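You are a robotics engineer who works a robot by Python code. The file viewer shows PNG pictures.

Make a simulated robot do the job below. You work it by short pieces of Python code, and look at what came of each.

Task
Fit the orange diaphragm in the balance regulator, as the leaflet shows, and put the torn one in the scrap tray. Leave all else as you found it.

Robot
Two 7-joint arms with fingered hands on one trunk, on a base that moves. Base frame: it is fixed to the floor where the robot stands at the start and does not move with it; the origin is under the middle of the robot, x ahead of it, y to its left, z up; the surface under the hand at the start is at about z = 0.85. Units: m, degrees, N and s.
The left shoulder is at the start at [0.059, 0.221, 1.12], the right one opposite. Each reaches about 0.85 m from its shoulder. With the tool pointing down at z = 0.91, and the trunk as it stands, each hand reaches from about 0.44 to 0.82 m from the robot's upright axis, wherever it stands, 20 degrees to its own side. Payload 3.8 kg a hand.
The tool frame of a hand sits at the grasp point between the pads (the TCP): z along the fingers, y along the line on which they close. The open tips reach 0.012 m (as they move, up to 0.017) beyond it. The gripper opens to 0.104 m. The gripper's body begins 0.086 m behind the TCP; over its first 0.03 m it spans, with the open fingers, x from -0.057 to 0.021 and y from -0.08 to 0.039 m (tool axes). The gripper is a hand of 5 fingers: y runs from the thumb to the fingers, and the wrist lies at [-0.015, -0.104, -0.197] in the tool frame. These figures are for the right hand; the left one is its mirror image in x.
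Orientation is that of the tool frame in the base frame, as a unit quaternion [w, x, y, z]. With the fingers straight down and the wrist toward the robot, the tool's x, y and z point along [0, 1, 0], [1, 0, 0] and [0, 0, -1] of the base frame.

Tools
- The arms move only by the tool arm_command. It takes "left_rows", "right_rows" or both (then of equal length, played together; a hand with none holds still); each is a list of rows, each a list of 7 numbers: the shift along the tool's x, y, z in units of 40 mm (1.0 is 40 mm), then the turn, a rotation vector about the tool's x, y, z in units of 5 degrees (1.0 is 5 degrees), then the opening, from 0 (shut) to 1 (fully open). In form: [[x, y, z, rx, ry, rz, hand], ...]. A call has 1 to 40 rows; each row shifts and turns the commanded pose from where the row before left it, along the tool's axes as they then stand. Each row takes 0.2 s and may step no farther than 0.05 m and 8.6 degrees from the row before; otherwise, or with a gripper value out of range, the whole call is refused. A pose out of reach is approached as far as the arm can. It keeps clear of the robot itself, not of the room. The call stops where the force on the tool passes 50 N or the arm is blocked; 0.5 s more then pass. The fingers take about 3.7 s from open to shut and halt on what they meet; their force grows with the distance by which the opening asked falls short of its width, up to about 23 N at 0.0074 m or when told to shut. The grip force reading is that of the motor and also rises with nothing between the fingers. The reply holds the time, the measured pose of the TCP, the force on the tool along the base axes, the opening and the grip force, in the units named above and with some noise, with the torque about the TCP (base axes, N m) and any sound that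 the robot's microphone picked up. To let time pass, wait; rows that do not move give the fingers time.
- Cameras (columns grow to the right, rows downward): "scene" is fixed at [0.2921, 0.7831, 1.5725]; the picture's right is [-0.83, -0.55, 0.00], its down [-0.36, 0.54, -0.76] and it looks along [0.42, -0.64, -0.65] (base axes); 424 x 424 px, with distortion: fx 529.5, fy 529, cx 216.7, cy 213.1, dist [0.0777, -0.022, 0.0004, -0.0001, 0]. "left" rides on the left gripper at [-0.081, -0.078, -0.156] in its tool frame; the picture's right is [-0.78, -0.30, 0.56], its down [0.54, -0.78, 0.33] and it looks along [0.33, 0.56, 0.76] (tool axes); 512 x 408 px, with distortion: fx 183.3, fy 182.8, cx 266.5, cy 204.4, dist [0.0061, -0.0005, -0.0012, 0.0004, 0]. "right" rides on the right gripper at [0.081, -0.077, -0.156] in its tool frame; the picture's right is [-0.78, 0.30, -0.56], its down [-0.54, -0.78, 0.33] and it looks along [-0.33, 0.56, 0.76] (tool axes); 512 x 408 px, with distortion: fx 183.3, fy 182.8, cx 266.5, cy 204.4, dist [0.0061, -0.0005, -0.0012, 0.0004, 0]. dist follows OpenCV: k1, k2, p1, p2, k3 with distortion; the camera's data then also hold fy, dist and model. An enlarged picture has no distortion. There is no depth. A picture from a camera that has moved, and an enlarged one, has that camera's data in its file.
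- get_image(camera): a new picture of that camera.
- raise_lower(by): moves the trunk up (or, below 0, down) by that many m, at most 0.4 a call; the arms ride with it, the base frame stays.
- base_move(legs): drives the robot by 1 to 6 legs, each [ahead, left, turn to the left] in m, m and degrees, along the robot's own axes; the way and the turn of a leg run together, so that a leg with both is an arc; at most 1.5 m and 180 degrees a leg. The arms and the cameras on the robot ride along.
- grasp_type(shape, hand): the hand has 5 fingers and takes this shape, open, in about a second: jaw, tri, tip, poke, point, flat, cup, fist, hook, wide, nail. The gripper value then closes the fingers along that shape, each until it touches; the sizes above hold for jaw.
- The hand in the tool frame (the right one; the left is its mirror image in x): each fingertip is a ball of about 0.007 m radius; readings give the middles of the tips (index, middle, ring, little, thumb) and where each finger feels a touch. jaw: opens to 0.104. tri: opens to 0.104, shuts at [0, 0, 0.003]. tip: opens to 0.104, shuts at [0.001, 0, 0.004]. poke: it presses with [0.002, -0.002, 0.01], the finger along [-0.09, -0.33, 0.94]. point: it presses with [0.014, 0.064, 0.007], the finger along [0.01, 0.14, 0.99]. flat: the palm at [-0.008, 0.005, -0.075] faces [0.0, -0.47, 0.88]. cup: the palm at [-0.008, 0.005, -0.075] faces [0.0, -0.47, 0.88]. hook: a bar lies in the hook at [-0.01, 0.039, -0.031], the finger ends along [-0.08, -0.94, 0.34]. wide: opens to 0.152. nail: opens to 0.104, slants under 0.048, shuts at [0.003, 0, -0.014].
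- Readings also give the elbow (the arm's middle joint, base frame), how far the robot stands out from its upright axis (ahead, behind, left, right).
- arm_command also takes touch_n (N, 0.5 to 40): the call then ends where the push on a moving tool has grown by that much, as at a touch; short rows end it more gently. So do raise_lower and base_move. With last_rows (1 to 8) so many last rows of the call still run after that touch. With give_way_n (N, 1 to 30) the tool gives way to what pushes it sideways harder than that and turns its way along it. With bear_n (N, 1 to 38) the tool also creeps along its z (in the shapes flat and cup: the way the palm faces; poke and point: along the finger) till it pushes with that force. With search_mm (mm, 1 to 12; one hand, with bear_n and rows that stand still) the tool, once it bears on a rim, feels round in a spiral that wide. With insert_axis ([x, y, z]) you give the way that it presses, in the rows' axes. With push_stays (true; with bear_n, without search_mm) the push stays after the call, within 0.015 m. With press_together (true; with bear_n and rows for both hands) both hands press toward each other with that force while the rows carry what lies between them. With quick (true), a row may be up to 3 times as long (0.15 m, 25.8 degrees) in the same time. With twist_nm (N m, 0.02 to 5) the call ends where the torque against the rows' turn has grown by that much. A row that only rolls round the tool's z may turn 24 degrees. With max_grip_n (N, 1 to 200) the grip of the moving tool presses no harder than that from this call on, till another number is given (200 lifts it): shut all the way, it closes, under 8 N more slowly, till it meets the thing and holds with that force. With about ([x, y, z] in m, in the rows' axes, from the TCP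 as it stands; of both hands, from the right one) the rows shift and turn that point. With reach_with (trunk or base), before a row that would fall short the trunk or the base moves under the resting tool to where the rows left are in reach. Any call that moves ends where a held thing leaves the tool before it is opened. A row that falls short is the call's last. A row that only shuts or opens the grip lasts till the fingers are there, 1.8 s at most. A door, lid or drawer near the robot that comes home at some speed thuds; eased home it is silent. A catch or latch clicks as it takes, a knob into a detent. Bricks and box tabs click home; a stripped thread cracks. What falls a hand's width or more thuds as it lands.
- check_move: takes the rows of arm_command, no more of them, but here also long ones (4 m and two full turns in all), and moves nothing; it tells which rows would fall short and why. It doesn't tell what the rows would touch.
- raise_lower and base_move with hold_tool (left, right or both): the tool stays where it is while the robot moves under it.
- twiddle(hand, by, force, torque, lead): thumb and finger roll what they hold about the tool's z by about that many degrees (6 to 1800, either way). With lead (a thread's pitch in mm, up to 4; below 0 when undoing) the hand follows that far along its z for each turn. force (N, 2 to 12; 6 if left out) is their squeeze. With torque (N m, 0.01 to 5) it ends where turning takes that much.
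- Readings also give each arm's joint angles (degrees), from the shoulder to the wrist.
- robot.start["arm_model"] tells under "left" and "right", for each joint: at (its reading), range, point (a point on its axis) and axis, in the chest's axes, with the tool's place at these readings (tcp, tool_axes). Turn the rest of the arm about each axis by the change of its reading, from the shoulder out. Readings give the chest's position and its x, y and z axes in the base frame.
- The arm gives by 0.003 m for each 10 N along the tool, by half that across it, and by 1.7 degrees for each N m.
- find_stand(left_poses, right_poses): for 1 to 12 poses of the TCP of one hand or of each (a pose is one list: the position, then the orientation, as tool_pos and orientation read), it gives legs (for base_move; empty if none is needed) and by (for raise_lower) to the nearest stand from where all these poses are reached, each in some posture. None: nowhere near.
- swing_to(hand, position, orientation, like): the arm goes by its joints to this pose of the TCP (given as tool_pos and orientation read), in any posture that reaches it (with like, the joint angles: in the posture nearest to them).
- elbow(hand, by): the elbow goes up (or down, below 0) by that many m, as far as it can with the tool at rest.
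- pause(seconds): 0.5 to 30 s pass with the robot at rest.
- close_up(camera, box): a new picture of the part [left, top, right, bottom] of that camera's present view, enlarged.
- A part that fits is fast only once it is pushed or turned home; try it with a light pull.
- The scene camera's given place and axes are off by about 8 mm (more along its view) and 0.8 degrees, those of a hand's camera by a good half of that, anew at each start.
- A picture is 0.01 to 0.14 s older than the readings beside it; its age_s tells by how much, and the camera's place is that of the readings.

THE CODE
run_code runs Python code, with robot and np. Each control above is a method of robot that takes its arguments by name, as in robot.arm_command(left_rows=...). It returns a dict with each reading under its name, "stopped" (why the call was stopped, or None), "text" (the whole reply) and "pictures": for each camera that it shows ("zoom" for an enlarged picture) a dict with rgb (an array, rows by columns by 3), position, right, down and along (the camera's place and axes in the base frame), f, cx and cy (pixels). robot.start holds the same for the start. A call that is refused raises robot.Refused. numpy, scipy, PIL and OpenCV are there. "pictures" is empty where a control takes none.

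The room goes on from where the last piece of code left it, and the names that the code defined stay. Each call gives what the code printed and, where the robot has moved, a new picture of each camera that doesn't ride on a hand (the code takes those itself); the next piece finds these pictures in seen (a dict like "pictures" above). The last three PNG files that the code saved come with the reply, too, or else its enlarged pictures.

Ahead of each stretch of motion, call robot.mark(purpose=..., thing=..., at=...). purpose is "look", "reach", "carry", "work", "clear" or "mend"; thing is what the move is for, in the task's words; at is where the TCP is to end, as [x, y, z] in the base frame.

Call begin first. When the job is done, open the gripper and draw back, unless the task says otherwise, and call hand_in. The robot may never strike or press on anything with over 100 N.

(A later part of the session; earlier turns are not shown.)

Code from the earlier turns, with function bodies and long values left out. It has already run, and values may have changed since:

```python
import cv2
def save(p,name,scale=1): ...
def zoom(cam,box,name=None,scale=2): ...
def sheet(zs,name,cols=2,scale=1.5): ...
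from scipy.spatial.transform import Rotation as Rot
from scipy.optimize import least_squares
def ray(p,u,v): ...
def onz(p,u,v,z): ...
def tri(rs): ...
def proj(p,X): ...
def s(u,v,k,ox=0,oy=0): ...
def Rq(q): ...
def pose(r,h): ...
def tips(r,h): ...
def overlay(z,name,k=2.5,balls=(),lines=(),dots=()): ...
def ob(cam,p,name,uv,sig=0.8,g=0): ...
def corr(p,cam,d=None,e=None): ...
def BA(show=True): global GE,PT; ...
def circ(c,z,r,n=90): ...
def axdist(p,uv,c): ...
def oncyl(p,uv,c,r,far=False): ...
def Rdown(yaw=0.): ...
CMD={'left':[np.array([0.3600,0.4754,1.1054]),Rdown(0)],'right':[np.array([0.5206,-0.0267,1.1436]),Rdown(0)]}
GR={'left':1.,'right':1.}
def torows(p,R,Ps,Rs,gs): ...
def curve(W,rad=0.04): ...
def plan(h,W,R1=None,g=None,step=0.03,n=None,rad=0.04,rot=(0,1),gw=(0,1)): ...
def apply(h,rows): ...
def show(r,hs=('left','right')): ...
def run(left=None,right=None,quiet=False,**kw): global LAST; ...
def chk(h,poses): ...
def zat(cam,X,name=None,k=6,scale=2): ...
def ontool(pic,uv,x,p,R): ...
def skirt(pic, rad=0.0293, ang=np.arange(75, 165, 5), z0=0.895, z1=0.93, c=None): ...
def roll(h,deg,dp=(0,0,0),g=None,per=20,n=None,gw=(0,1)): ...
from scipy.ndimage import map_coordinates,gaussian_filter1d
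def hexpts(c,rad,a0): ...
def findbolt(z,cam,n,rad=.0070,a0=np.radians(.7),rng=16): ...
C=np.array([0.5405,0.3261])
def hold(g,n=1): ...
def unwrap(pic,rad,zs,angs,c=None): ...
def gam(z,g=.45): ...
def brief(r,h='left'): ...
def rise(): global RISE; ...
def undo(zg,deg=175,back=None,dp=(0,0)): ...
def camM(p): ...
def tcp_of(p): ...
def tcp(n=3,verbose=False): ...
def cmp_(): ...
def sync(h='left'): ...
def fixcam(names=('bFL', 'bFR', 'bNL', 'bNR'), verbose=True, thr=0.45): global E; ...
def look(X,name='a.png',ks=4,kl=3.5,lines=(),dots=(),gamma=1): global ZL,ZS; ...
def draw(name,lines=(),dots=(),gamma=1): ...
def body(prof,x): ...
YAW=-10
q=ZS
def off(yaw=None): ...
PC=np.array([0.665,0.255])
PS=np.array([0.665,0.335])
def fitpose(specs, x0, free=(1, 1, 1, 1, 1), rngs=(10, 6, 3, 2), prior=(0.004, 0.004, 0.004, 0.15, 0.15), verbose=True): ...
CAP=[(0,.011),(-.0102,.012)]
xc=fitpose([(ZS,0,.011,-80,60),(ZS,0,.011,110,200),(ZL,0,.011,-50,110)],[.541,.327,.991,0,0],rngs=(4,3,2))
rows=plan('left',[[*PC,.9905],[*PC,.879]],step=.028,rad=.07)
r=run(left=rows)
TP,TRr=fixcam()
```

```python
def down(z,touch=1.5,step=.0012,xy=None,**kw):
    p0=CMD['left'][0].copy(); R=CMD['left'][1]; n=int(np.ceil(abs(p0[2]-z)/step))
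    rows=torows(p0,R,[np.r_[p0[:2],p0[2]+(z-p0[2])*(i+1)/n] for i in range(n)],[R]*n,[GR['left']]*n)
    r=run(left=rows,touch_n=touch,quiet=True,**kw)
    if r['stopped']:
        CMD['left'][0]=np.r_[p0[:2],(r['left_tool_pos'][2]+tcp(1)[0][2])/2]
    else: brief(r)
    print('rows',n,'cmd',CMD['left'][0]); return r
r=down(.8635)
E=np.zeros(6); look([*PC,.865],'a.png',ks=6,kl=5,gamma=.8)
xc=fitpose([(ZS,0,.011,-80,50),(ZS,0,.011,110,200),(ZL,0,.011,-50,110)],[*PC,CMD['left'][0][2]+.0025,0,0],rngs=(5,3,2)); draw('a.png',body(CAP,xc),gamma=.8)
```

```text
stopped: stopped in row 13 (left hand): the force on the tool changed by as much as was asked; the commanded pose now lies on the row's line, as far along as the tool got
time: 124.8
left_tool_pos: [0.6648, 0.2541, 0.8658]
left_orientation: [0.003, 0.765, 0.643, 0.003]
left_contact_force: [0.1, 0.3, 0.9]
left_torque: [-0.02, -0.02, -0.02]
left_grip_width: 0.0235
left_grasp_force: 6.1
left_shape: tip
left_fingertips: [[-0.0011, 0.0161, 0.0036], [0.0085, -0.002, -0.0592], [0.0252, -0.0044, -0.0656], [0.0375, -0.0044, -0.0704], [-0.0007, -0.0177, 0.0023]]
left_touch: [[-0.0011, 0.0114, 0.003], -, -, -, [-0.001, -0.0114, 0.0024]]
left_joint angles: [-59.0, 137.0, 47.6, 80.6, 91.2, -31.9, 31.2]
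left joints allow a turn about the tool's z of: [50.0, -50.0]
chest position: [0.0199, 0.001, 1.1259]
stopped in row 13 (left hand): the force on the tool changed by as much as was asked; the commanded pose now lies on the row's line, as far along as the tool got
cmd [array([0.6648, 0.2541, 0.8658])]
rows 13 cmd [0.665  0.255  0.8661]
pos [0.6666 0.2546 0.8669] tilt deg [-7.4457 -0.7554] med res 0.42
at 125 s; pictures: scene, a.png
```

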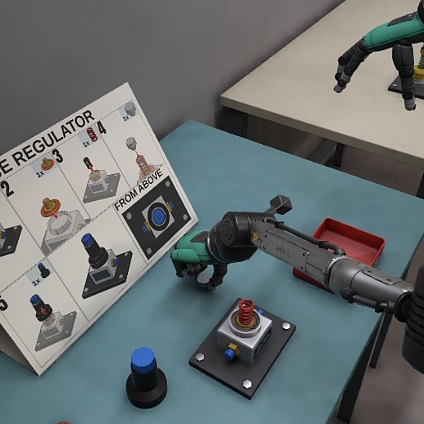

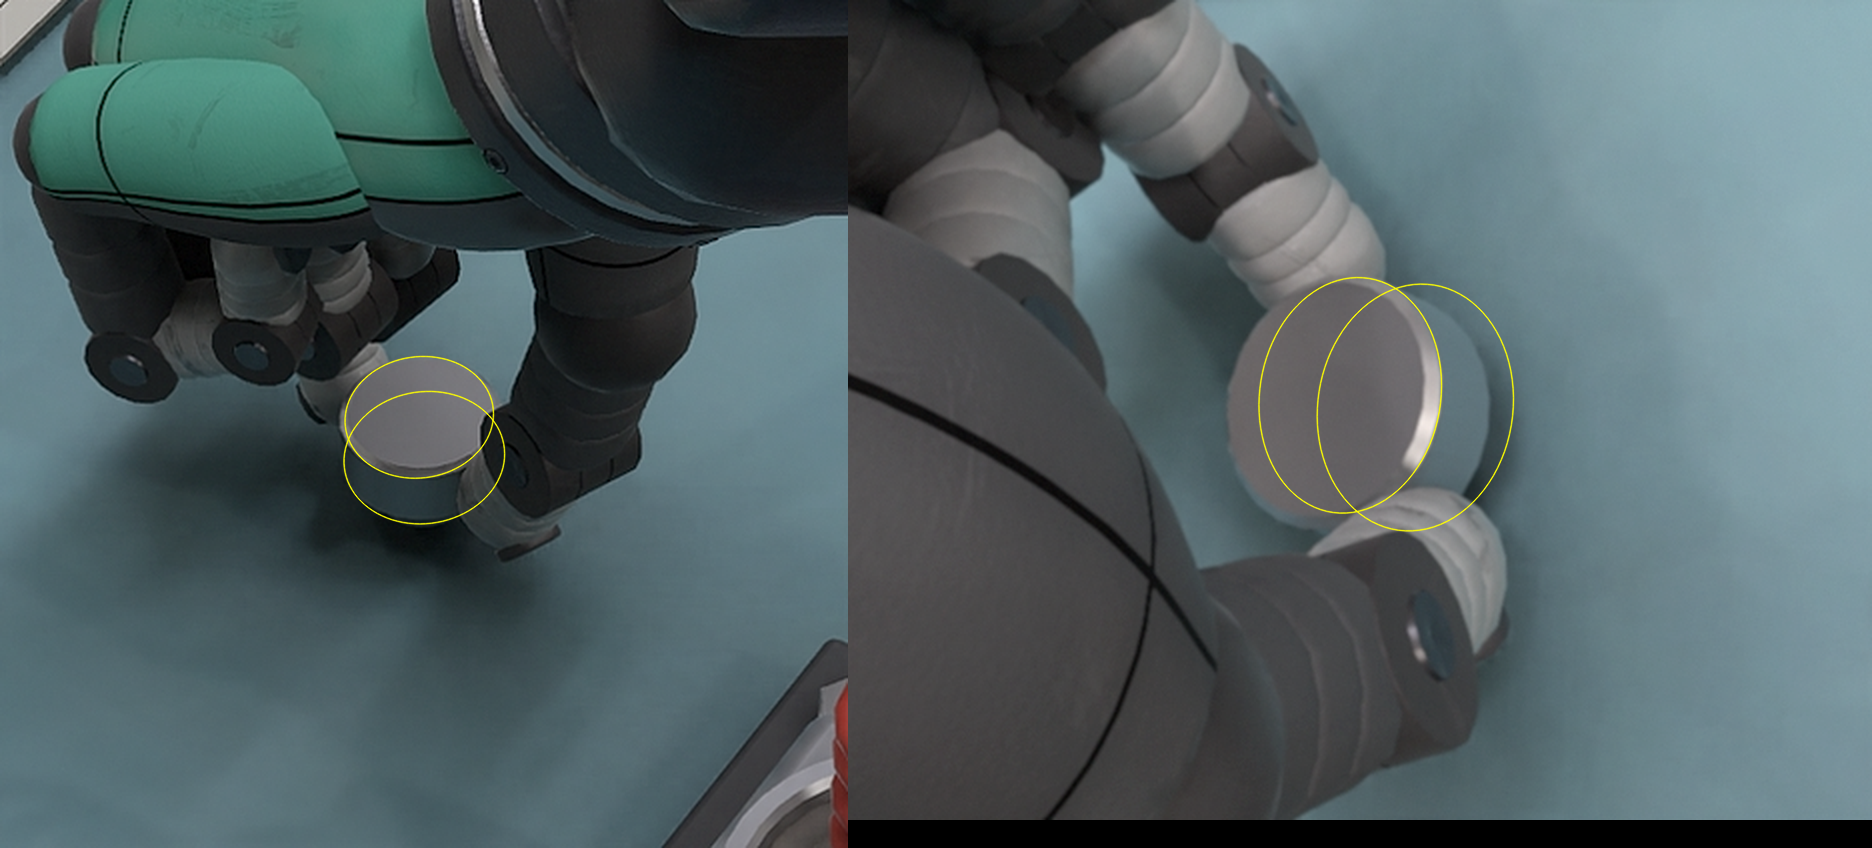

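```python
CMD['left'][0][2]=.8655; ZCAP=.8655
robot.mark(purpose='clear',thing='spring cap',at=[0.665,0.255,0.866])
r=run(left=hold(.35),quiet=True); brief(r)
robot.mark(purpose='reach',thing='spring',at=[float(C[0]),float(C[1]),0.949])
G=C+off()
r=run(left=plan('left',[[*PC,.995],[*G,.995],[*G,.949]],step=.03,rad=[.06,.025])); sync()
TP,TRr=fixcam()
look([*C,.94],'a.png',ks=6,kl=5,gamma=.8)
CAP_S=corr(zat('scene',[*PC,.865]),'scene'); overlay(CAP_S,'b.png',2,lines=body(CAP,[*PC,.869,0,0]));
```

```text
t 126.3 None pos [0.6649, 0.2542, 0.8653] F [0.15, -0.04, 0.05] T [0.01, -0.01, -0.01] w 0.0382 gf 0.1 {}
stopped: None
time: 129.4
left_tool_pos: [0.5383, 0.327, 0.9484]
left_orientation: [0.003, 0.765, 0.643, 0.002]
left_contact_force: [0.3, -0.6, 0.2]
left_torque: [-0.02, 0.01, 0.03]
left_grip_width: 0.0382
left_grasp_force: 0.1
left_shape: tip
left_fingertips: [[-0.0013, 0.0253, 0.0034], [0.0078, -0.0045, -0.047], [0.0253, -0.0075, -0.0561], [0.036, -0.008, -0.0623], [0.0003, -0.0262, 0.0024]]
left_joint angles: [-32.5, 105.1, 40.8, 110.3, 83.7, -49.2, 26.5]
left joints allow a turn about the tool's z of: [150.0, -150.0]
chest position: [0.0199, 0.0011, 1.1259]
cmd [array([0.541, 0.326, 0.949])]
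cam-reading [1.5745 3.4    1.2388] [-0.1534 -0.078   0.0637]
reading-cmd, cam-cmd [-2.6924  0.9868 -0.6     0.9362  1.9506 -1.8156]
  bFL 0.47 [-1.   -4.75]
  bFR 0.61 [-5.  -3.5]
  bNL 0.72 [-3.5  -9.75]
  bNR 0.88 [-10.25  -7.75]
n 4 cost 4.2 E [-2.0354 -0.3931  1.058   0.5142  0.1704 -0.5417] tcp [0.5399 0.3276 0.9483] cmd [0.541 0.326 0.949] read [0.5383, 0.327, 0.9484]
at 129 s; pictures: scene, a.png, b.png
```

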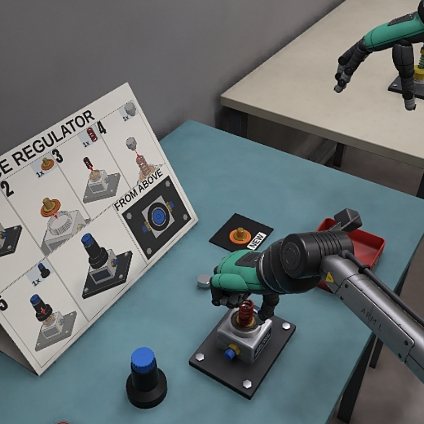

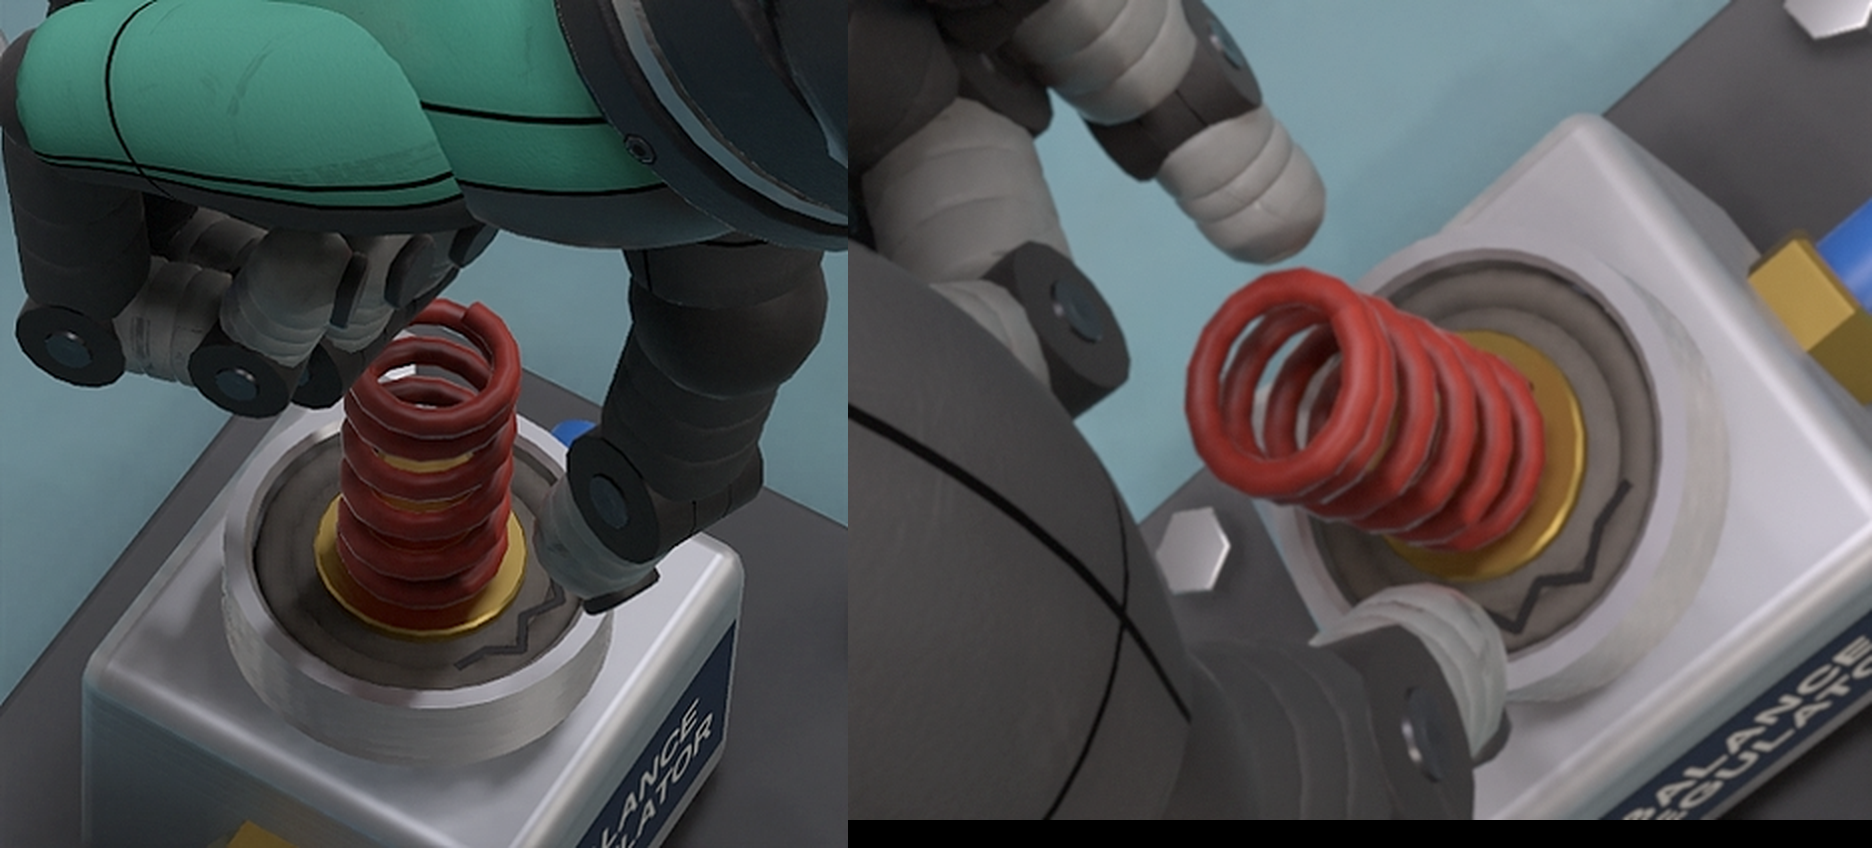

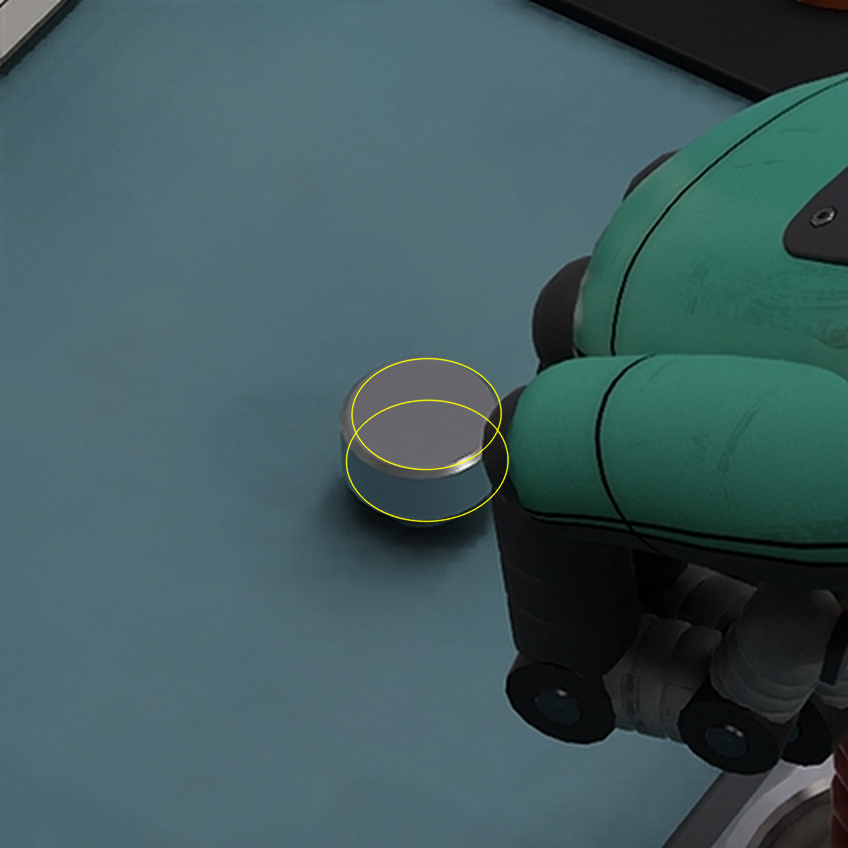

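```python
PIN=np.array([0.0,-0.001,0])
def aim(xy): return np.array(xy)-(CMD['left'][1]@PIN)[:2]
CMD['left'][0]=TP.copy()
G=aim(C)
r=run(left=plan('left',[[*G,.949]],g=.29,n=2)+hold(0,1),max_grip_n=6); TP,TRr=fixcam(verbose=False); print(TP)
assert r['left_grasp_force']>3 and .017<r['left_grip_width']<.025
robot.mark(purpose='carry',thing='spring',at=[0.665,0.335,0.882])
r=run(left=plan('left',[[*G,.982]],step=.008),quiet=True); brief(r); print(r['left_touch'])
TP,TRr=fixcam()
look([*C,.95],'a.png',ks=6,kl=5,gamma=.8,lines=[circ(C,.987,.0108),circ(C,.952,.0108)])
```

```text
stopped: None
time: 131.6
left_tool_pos: [0.5413, 0.3251, 0.9495]
left_orientation: [0.003, 0.765, 0.643, 0.003]
left_contact_force: [0.5, 0.6, 0.2]
left_torque: [-0.02, -0.01, -0.02]
left_grip_width: 0.0191
left_grasp_force: 5.7
left_shape: tip
left_fingertips: [[-0.0014, 0.0155, 0.0035], [0.0097, -0.0044, -0.0528], [0.0254, -0.0074, -0.0598], [0.0352, -0.007, -0.0667], [0.0002, -0.0161, 0.0029]]
left_touch: [[-0.0004, 0.0108, 0.0023], -, -, -, [0.0005, -0.0097, 0.0035]]
left_joint angles: [-33.7, 105.4, 42.4, 110.1, 83.7, -49.5, 26.8]
left joints allow a turn about the tool's z of: [140.0, -150.0]
chest position: [0.02, 0.0011, 1.1259]
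cmd [array([0.5415, 0.3259, 0.949 ])]
[0.5424 0.3256 0.9495]
t 133.1 None pos [0.5414, 0.3249, 0.982] F [0.6, -0.1, -0.6] T [0.02, -0.02, -0.02] w 0.019 gf 6.3 {}
[[-0.0004, 0.0114, 0.0031], None, None, None, [-0.0002, -0.0102, 0.003]]
  bFL 0.1 [-13.5 -21. ]
  bFR 0.61 [1.75 3.75]
  bNL 0.76 [1. 7.]
  bNR 0.89 [2.5  5.75]
n 3 cost 1.5 E [ 1.0228 -0.3021 -0.3653 -0.2009 -0.6571 -0.4688] tcp [0.5428 0.3256 0.9817] cmd [0.5415 0.3259 0.982 ] read [0.5414, 0.3249, 0.982]
at 133 s; pictures: scene, a.png
```

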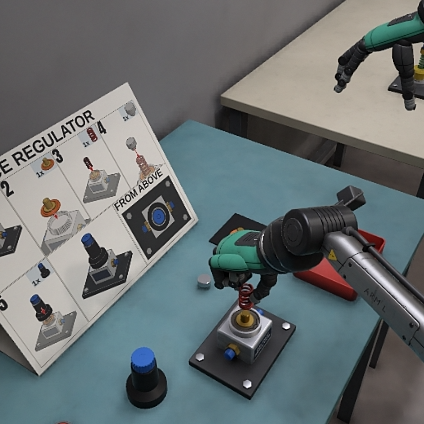

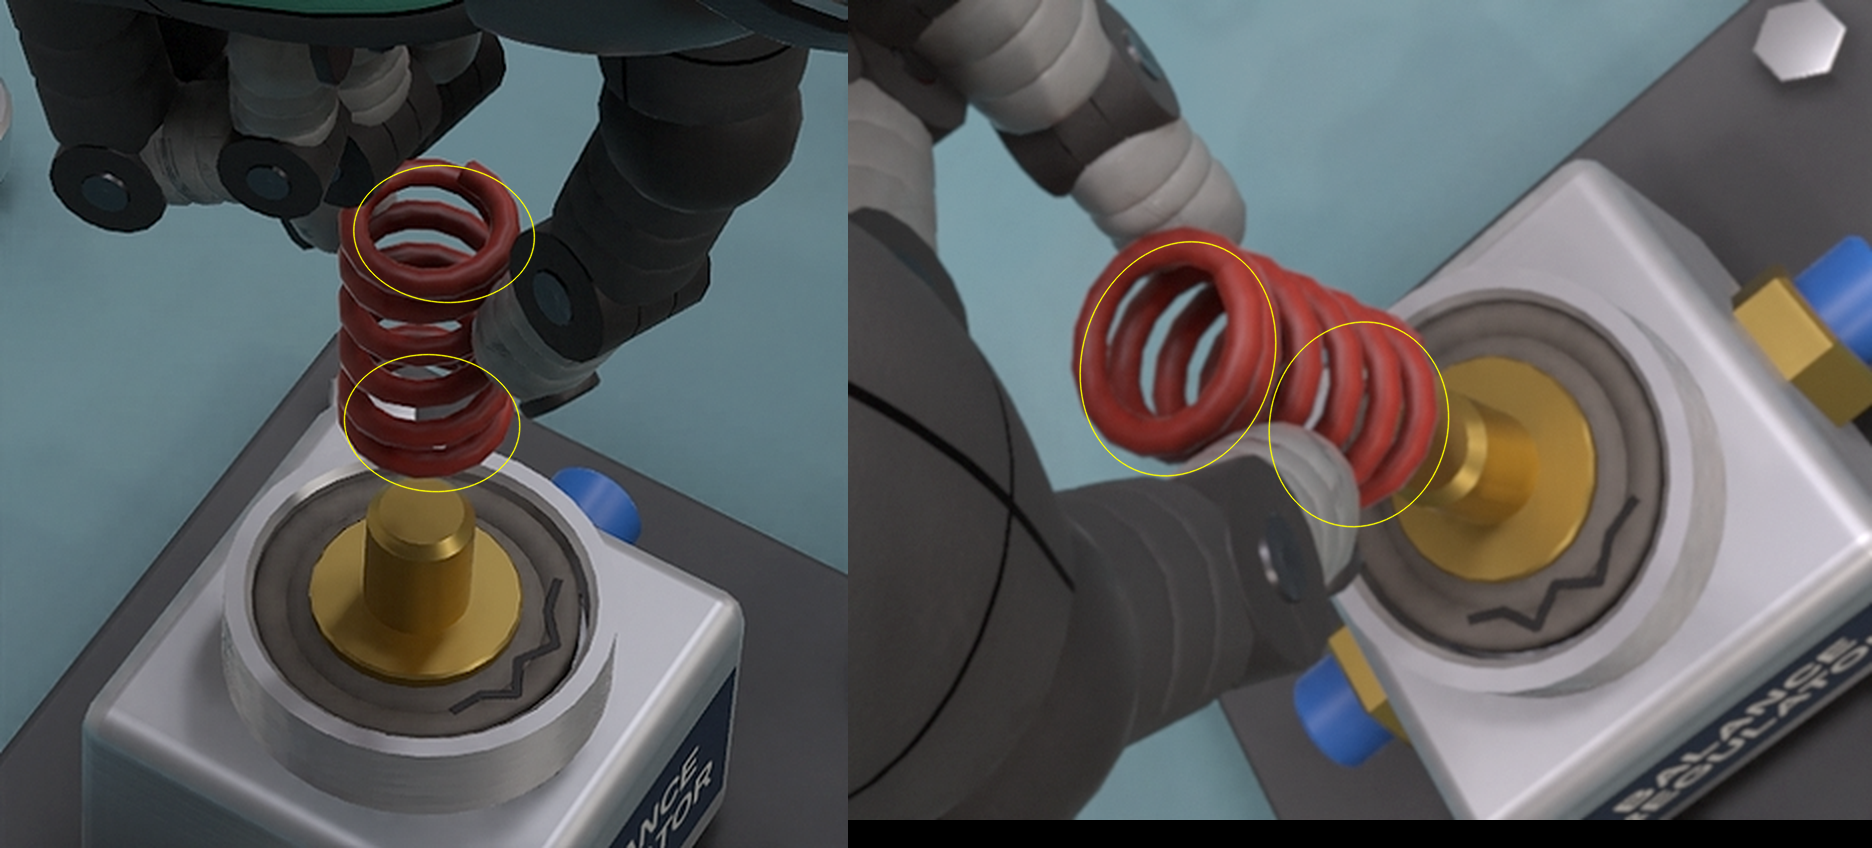

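```python
OLD_S,OLD_L=ZS,ZL
DIA=[(0,.0133),(.0145,.0067),(.016,.0053),(-.0025,.0208)]
xo=fitpose([(ZS,0,.0133,-125,-60),(ZS,0,.0133,60,125),(ZL,0,.0133,-100,100)],[.5412,.3259,.918,0,0],free=(1,1,1,0,0),rngs=(4,3,2))
xn=fitpose([(ZS,0,.0226,-80,80),(ZL,0,.0226,-70,70)],[*C,.9188,0,0],free=(1,1,1,0,0),rngs=(3,2))
draw('b.png',body(DIA,xo)+body([(0,.0226),(0,.025)],xn),gamma=.8)
r=run(left=plan('left',[[*PS,.982],[*PS,.889]],step=.028,rad=.05),quiet=True); brief(r)
r=down(.879)
E=np.zeros(6); look([*PS,.875],'a.png',ks=6,kl=5,gamma=.8,lines=[circ(PS,.8875,.0108),circ(PS,.8525,.0108)])
```

```text
pos [0.5413 0.326  0.9175] tilt deg [0. 0.] med res 0.46
pos [0.5407 0.3264 0.9194] tilt deg [0. 0.] med res 0.57
t 135.6 None pos [0.6652, 0.3326, 0.8897] F [-0.1, -0.4, 0.0] T [0.01, -0.02, 0.05] w 0.019 gf 5.4 {}
t 138.3 None pos [0.6649, 0.3328, 0.8805] F [-1.0, -0.3, -0.2] T [0.0, 0.0, 0.01] w 0.019 gf 6.4 {}
rows 9 cmd [0.665 0.335 0.879]
at 138 s; pictures: scene, b.png, a.png
```

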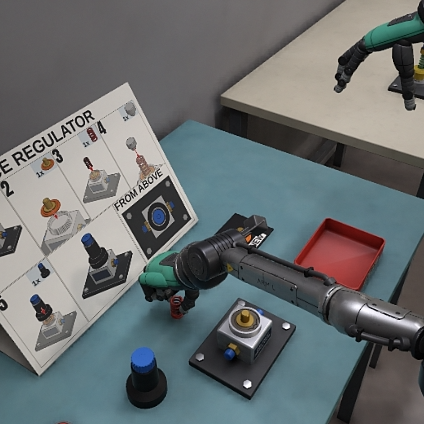

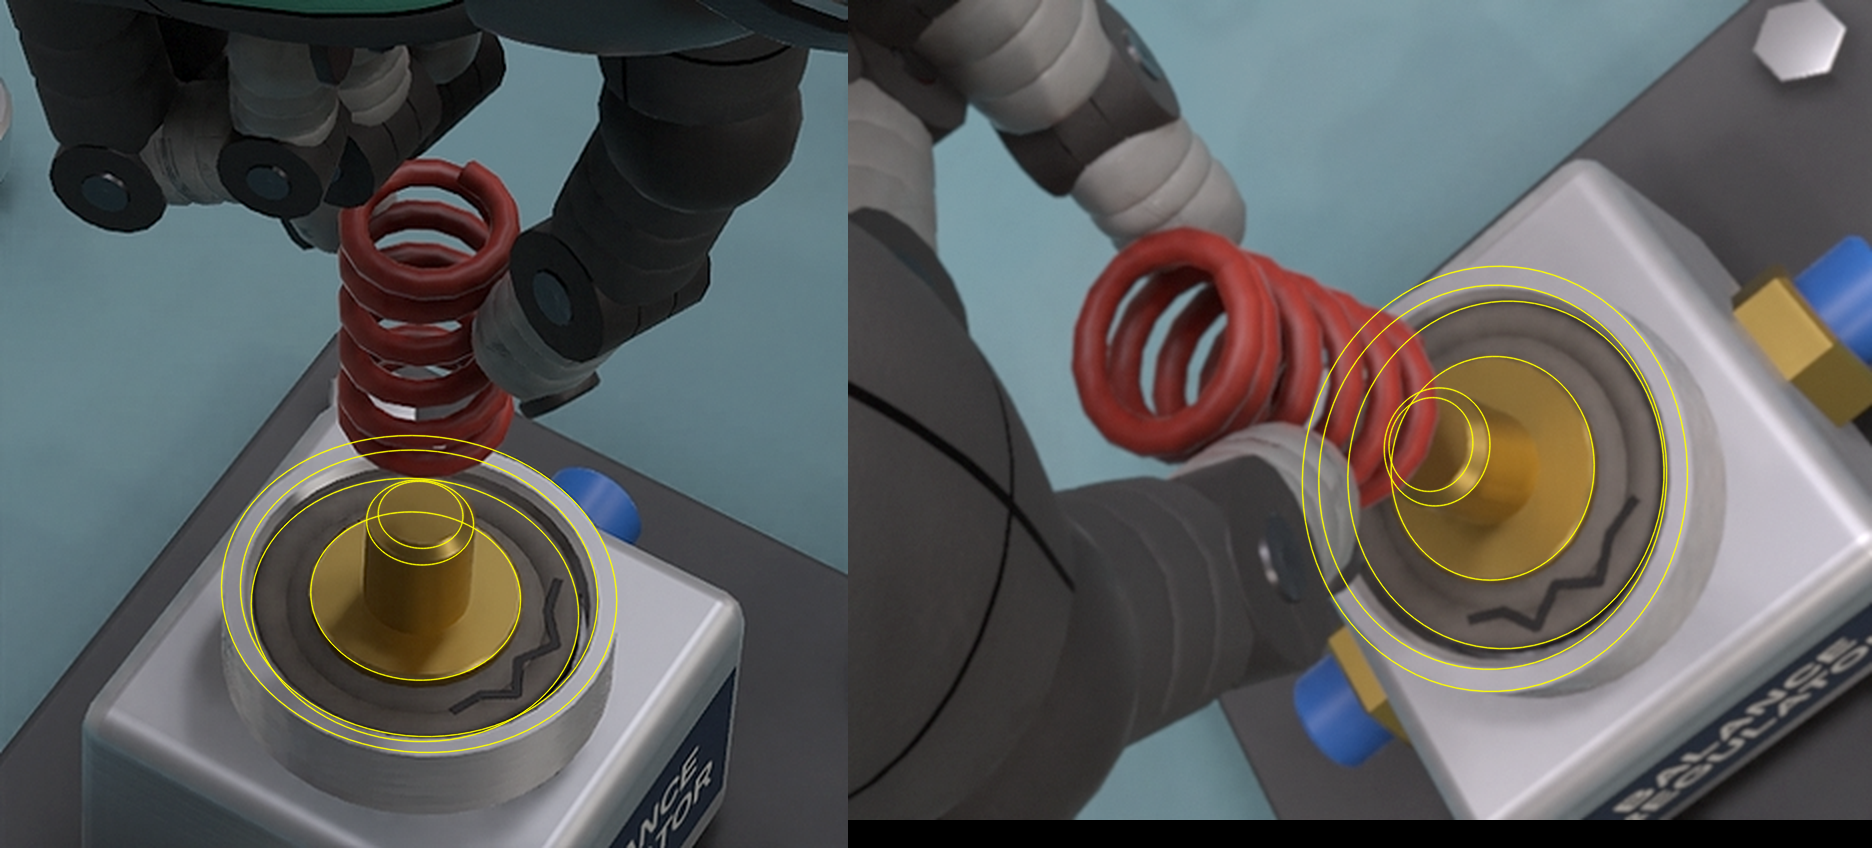

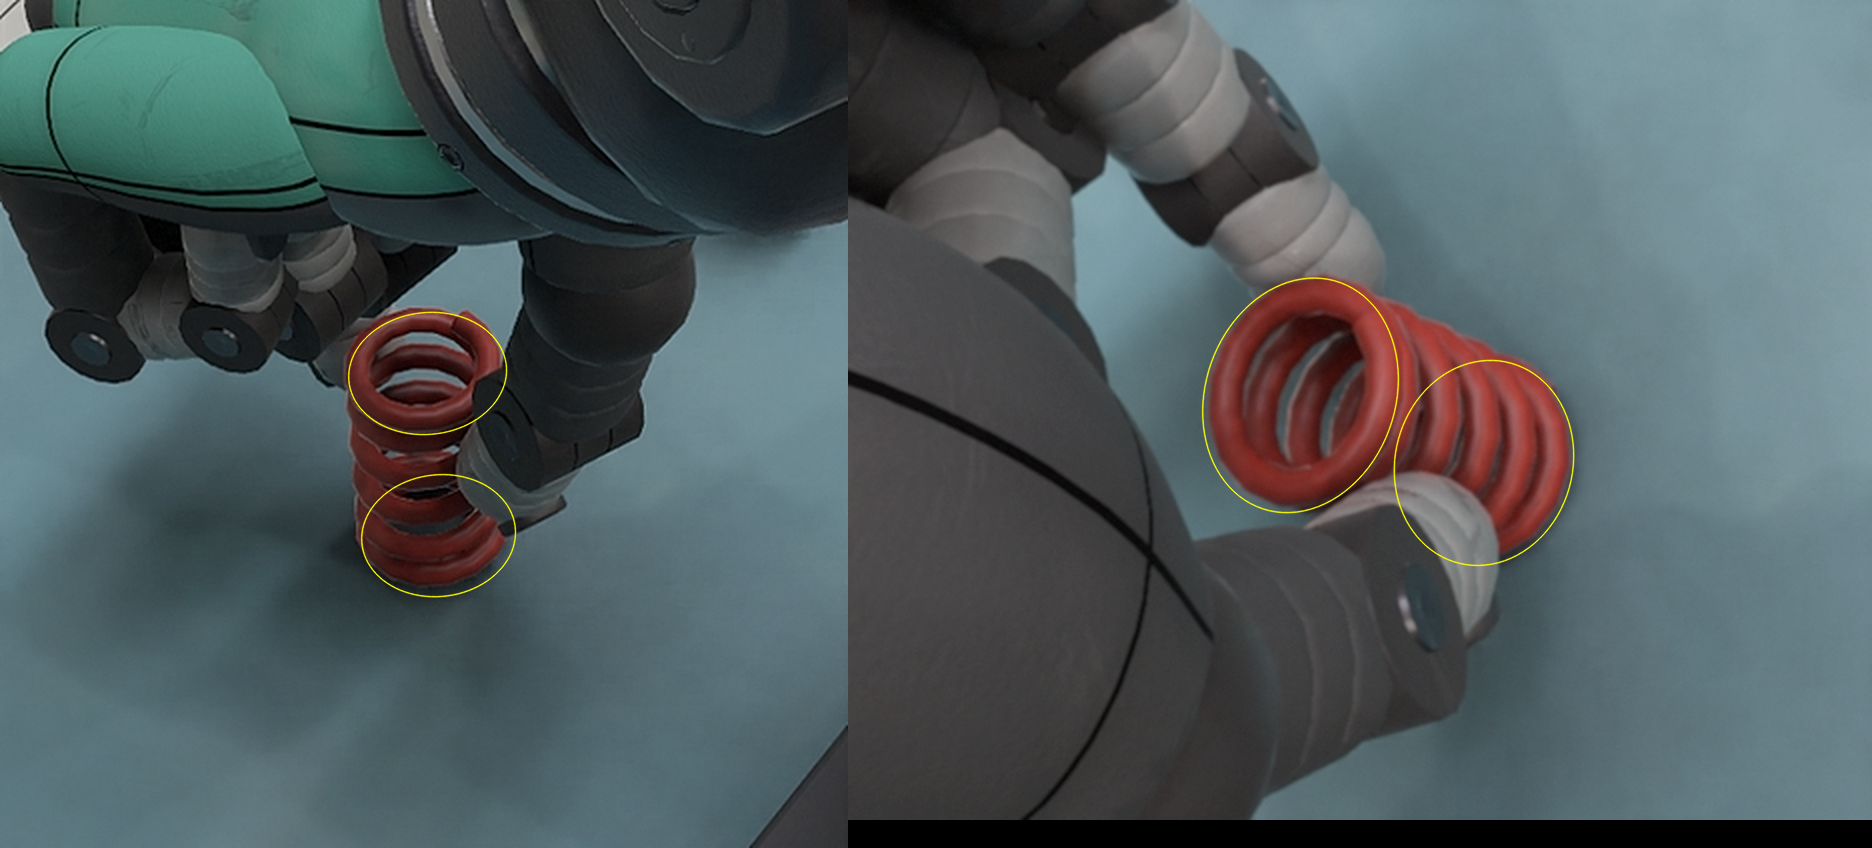

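```python
r=robot.pause(seconds=0.6); LAST=r; brief(r); print(r['left_touch'],r['left_fingertips'])
def toolview(z,ref):
    # resample an enlarged hand picture into the frame of another one
    H,W=ref['rgb'].shape[:2]; u,v=np.meshgrid(np.arange(W),np.arange(H))
    return {'rgb':cv2.remap(z['rgb'],((u-ref['cx'])/ref['f']*z['f']+z['cx']).astype(np.float32),((v-ref['cy'])/ref['f']*z['f']+z['cy']).astype(np.float32),cv2.INTER_CUBIC)}
a=toolview(OLD_L,ZL); mix=np.stack([a['rgb'][...,1],ZL['rgb'][...,1],ZL['rgb'][...,1]],-1)
sheet([a,ZL,{'rgb':mix}],'a.png',scale=1.8)
```

```text
t 138.9 None pos [0.665, 0.3329, 0.88] F [-0.01, 0.44, 1.45] T [0.02, -0.01, 0.02] w 0.019 gf 5.9 {}
[[0.0004, 0.011, 0.0045], None, None, None, [-0.0009, -0.0097, 0.0033]] [[-0.0014, 0.0155, 0.0035], [0.0092, -0.0024, -0.0588], [0.0244, -0.0042, -0.0664], [0.0368, -0.0061, -0.0701], [0.0002, -0.0161, 0.0029]]
at 139 s; pictures: scene, a.png
```

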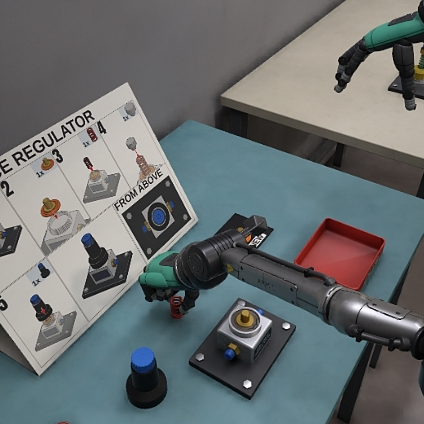

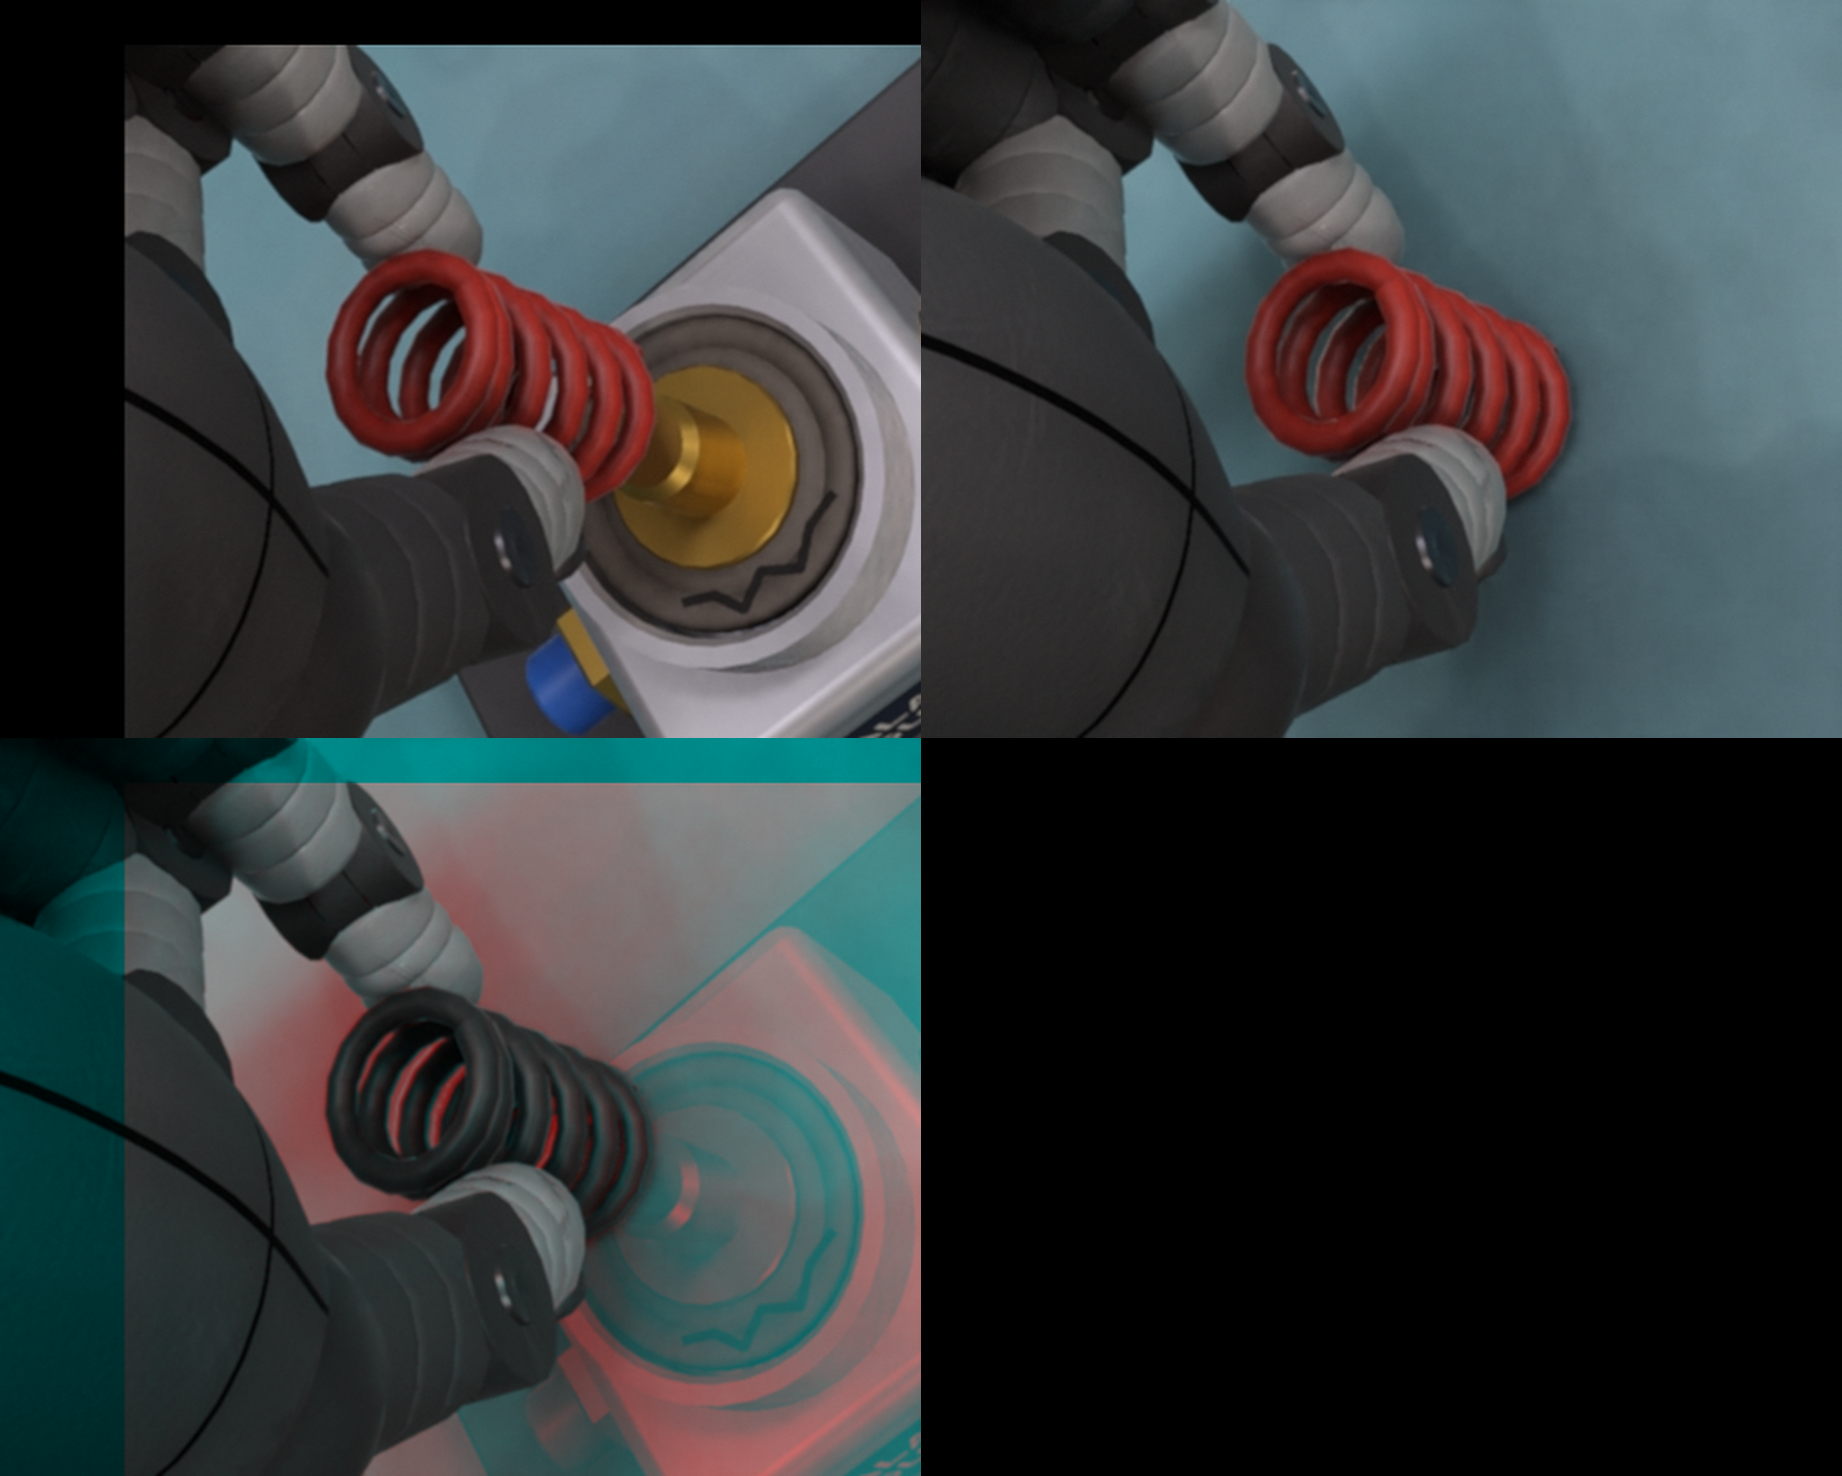

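```python
ZSPR=.880
robot.mark(purpose='clear',thing='spring',at=[0.665,0.335,0.88])
r=run(left=hold(.34),quiet=True); brief(r)
robot.mark(purpose='reach',thing='torn diaphragm',at=[0.5413,0.326,0.931])
G=aim(xo[:2])-[.001,0]
r=run(left=plan('left',[[*PS,.972],[*G,.972],[*G,.943]],g=.27,step=.028,rad=[.05,.025],gw=(.45,.85))+hold(.27,2),quiet=True); brief(r)
TP,TRr=fixcam()
look([*C,.93],'a.png',ks=6,kl=5,gamma=.8,lines=body(DIA,xo))
z=corr(zat('scene',[*PS,.87]),'scene'); overlay(z,'b.png',2,lines=[circ(PS,.8875,.0108),circ(PS,.8525,.0108)]);
```

```text
t 140.4 None pos [0.6648, 0.332, 0.8788] F [0.0, 0.12, 0.86] T [0.0, 0.02, 0.0] w 0.0359 gf 0.2 {}
t 143.2 None pos [0.5403, 0.3255, 0.9439] F [0.0, 0.31, -0.25] T [0.0, 0.01, 0.0] w 0.0295 gf 0.1 {}
  bFL 0.39 [ 2.5 -0.5]
  bFR 0.58 [ 1.75 -0.5 ]
  bNL 0.69 [ 1.25 -1.75]
  bNR 0.9 [ 0.25 -1.5 ]
n 3 cost 1.1 E [-0.2771  0.2454  0.415  -0.1189 -0.417   0.3531] tcp [0.5416 0.3268 0.9429] cmd [0.5413 0.3259 0.943 ] read [0.5403, 0.3255, 0.9439]
at 143 s; pictures: scene, a.png, b.png
```

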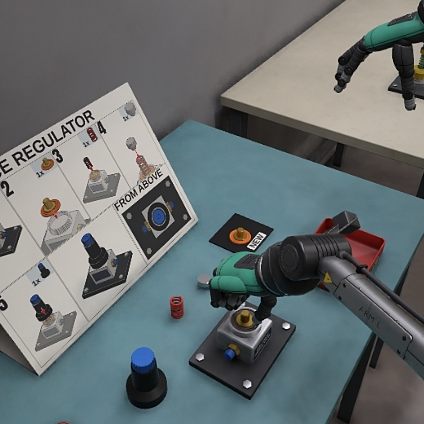

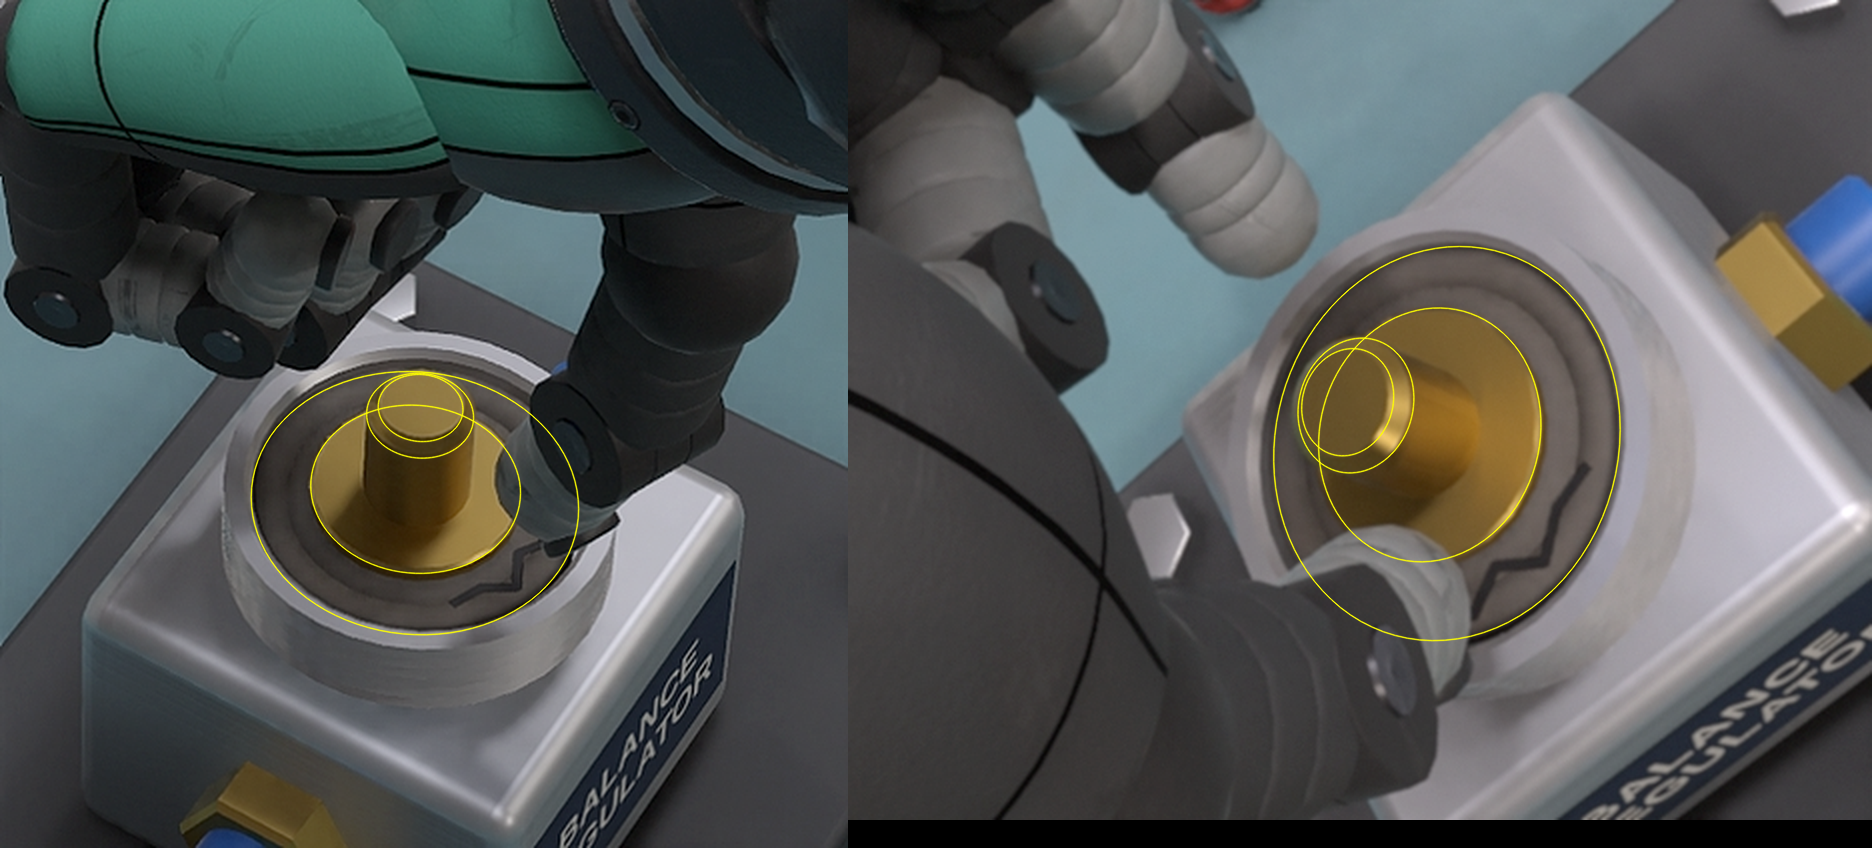

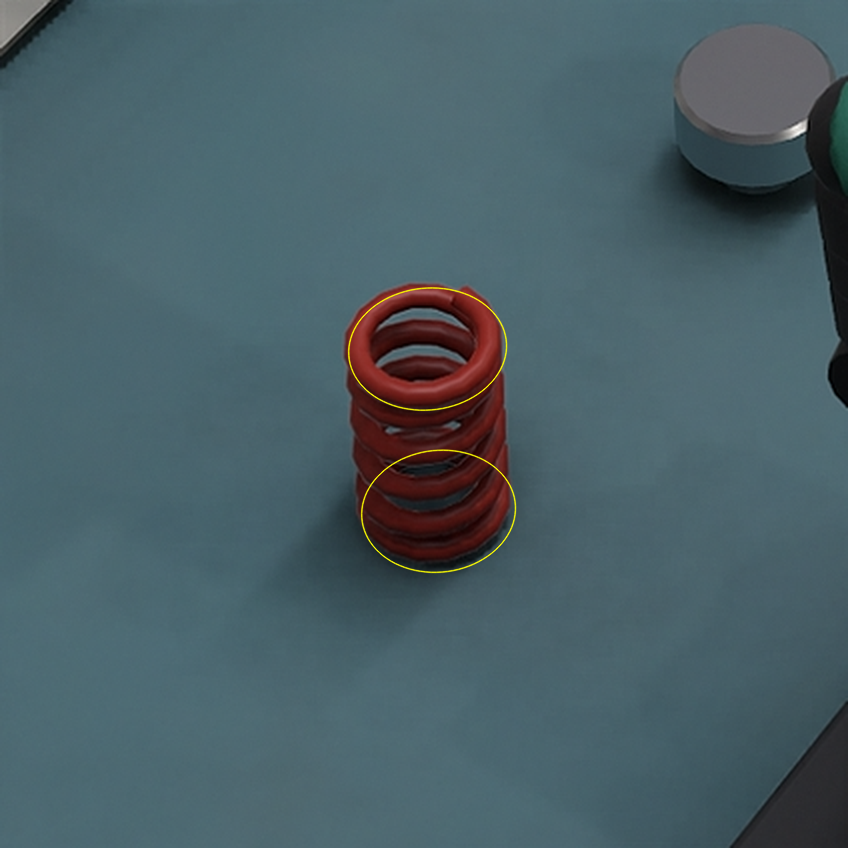

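```python
PIN=np.array([0.0,-0.0008,0]); CMD['left'][0]=TP.copy()
G=aim(xo[:2])
r=run(left=plan('left',[[*G,.9305]],g=.21,n=4)+hold(0,1),max_grip_n=6); TP,TRr=fixcam(verbose=False); print(TP)
assert r['left_grasp_force']>3 and .008<r['left_grip_width']<.017
robot.mark(purpose='carry',thing='torn diaphragm to the scrap tray',at=[0.491,0.08,0.875])
r=run(left=plan('left',[[*G,.956]],step=.008),quiet=True); brief(r); print(r['left_touch'])
TP,TRr=fixcam()
look([*C,.93],'a.png',ks=6,kl=5,gamma=.8)
xh=fitpose([(ZS,0,.0133,-110,-60),(ZL,0,.0133,-30,100)],[*xo[:2],.943,0,0],free=(1,1,1,0,0),rngs=(6,3,2)); print('in tool',TRr.T@(xh[:3]-TP))
draw('a.png',body(DIA,xh),gamma=.8)
PTR=np.array([.491,.08])
print(robot.check_move(left_rows=plan('left',[[*PTR,.956],[*PTR,.87]],step=.03,rad=.05))['text'])
```

```text
stopped: None
time: 145.7
left_tool_pos: [0.5411, 0.3226, 0.9309]
left_orientation: [0.003, 0.765, 0.643, 0.003]
left_contact_force: [-0.5, -1.5, -0.4]
left_torque: [0.03, 0.01, 0.0]
left_grip_width: 0.0036
left_grasp_force: 3.0
left_shape: tip
left_fingertips: [[-0.001, 0.0106, 0.0048], [0.0091, -0.004, -0.0523], [0.0261, -0.0073, -0.0617], [0.0363, -0.007, -0.0668], [0.0001, -0.0126, 0.0036]]
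left_touch: [[0.0001, 0.0049, 0.0053], -, -, -, [0.0024, -0.0074, 0.003]]
left_joint angles: [-30.6, 107.7, 34.8, 110.3, 82.9, -44.5, 28.9]
left joints allow a turn about the tool's z of: [140.0, -150.0]
chest position: [0.0204, 0.0007, 1.1277]
cmd [array([0.5421, 0.3259, 0.9305])]
[0.5423 0.3238 0.9305]
Traceback (most recent call last):
  File "code44", line 4, in <module>
    assert r['left_grasp_force']>3 and .008<r['left_grip_width']<.017
           ^^^^^^^^^^^^^^^^^^^^^^^^^^^^^^^^^^^^^^^^^^^^^^^^^^^^^^^^^^
AssertionError
at 146 s; pictures: scene, 382_zoom.png, 384_zoom.png, 386_zoom.png
```

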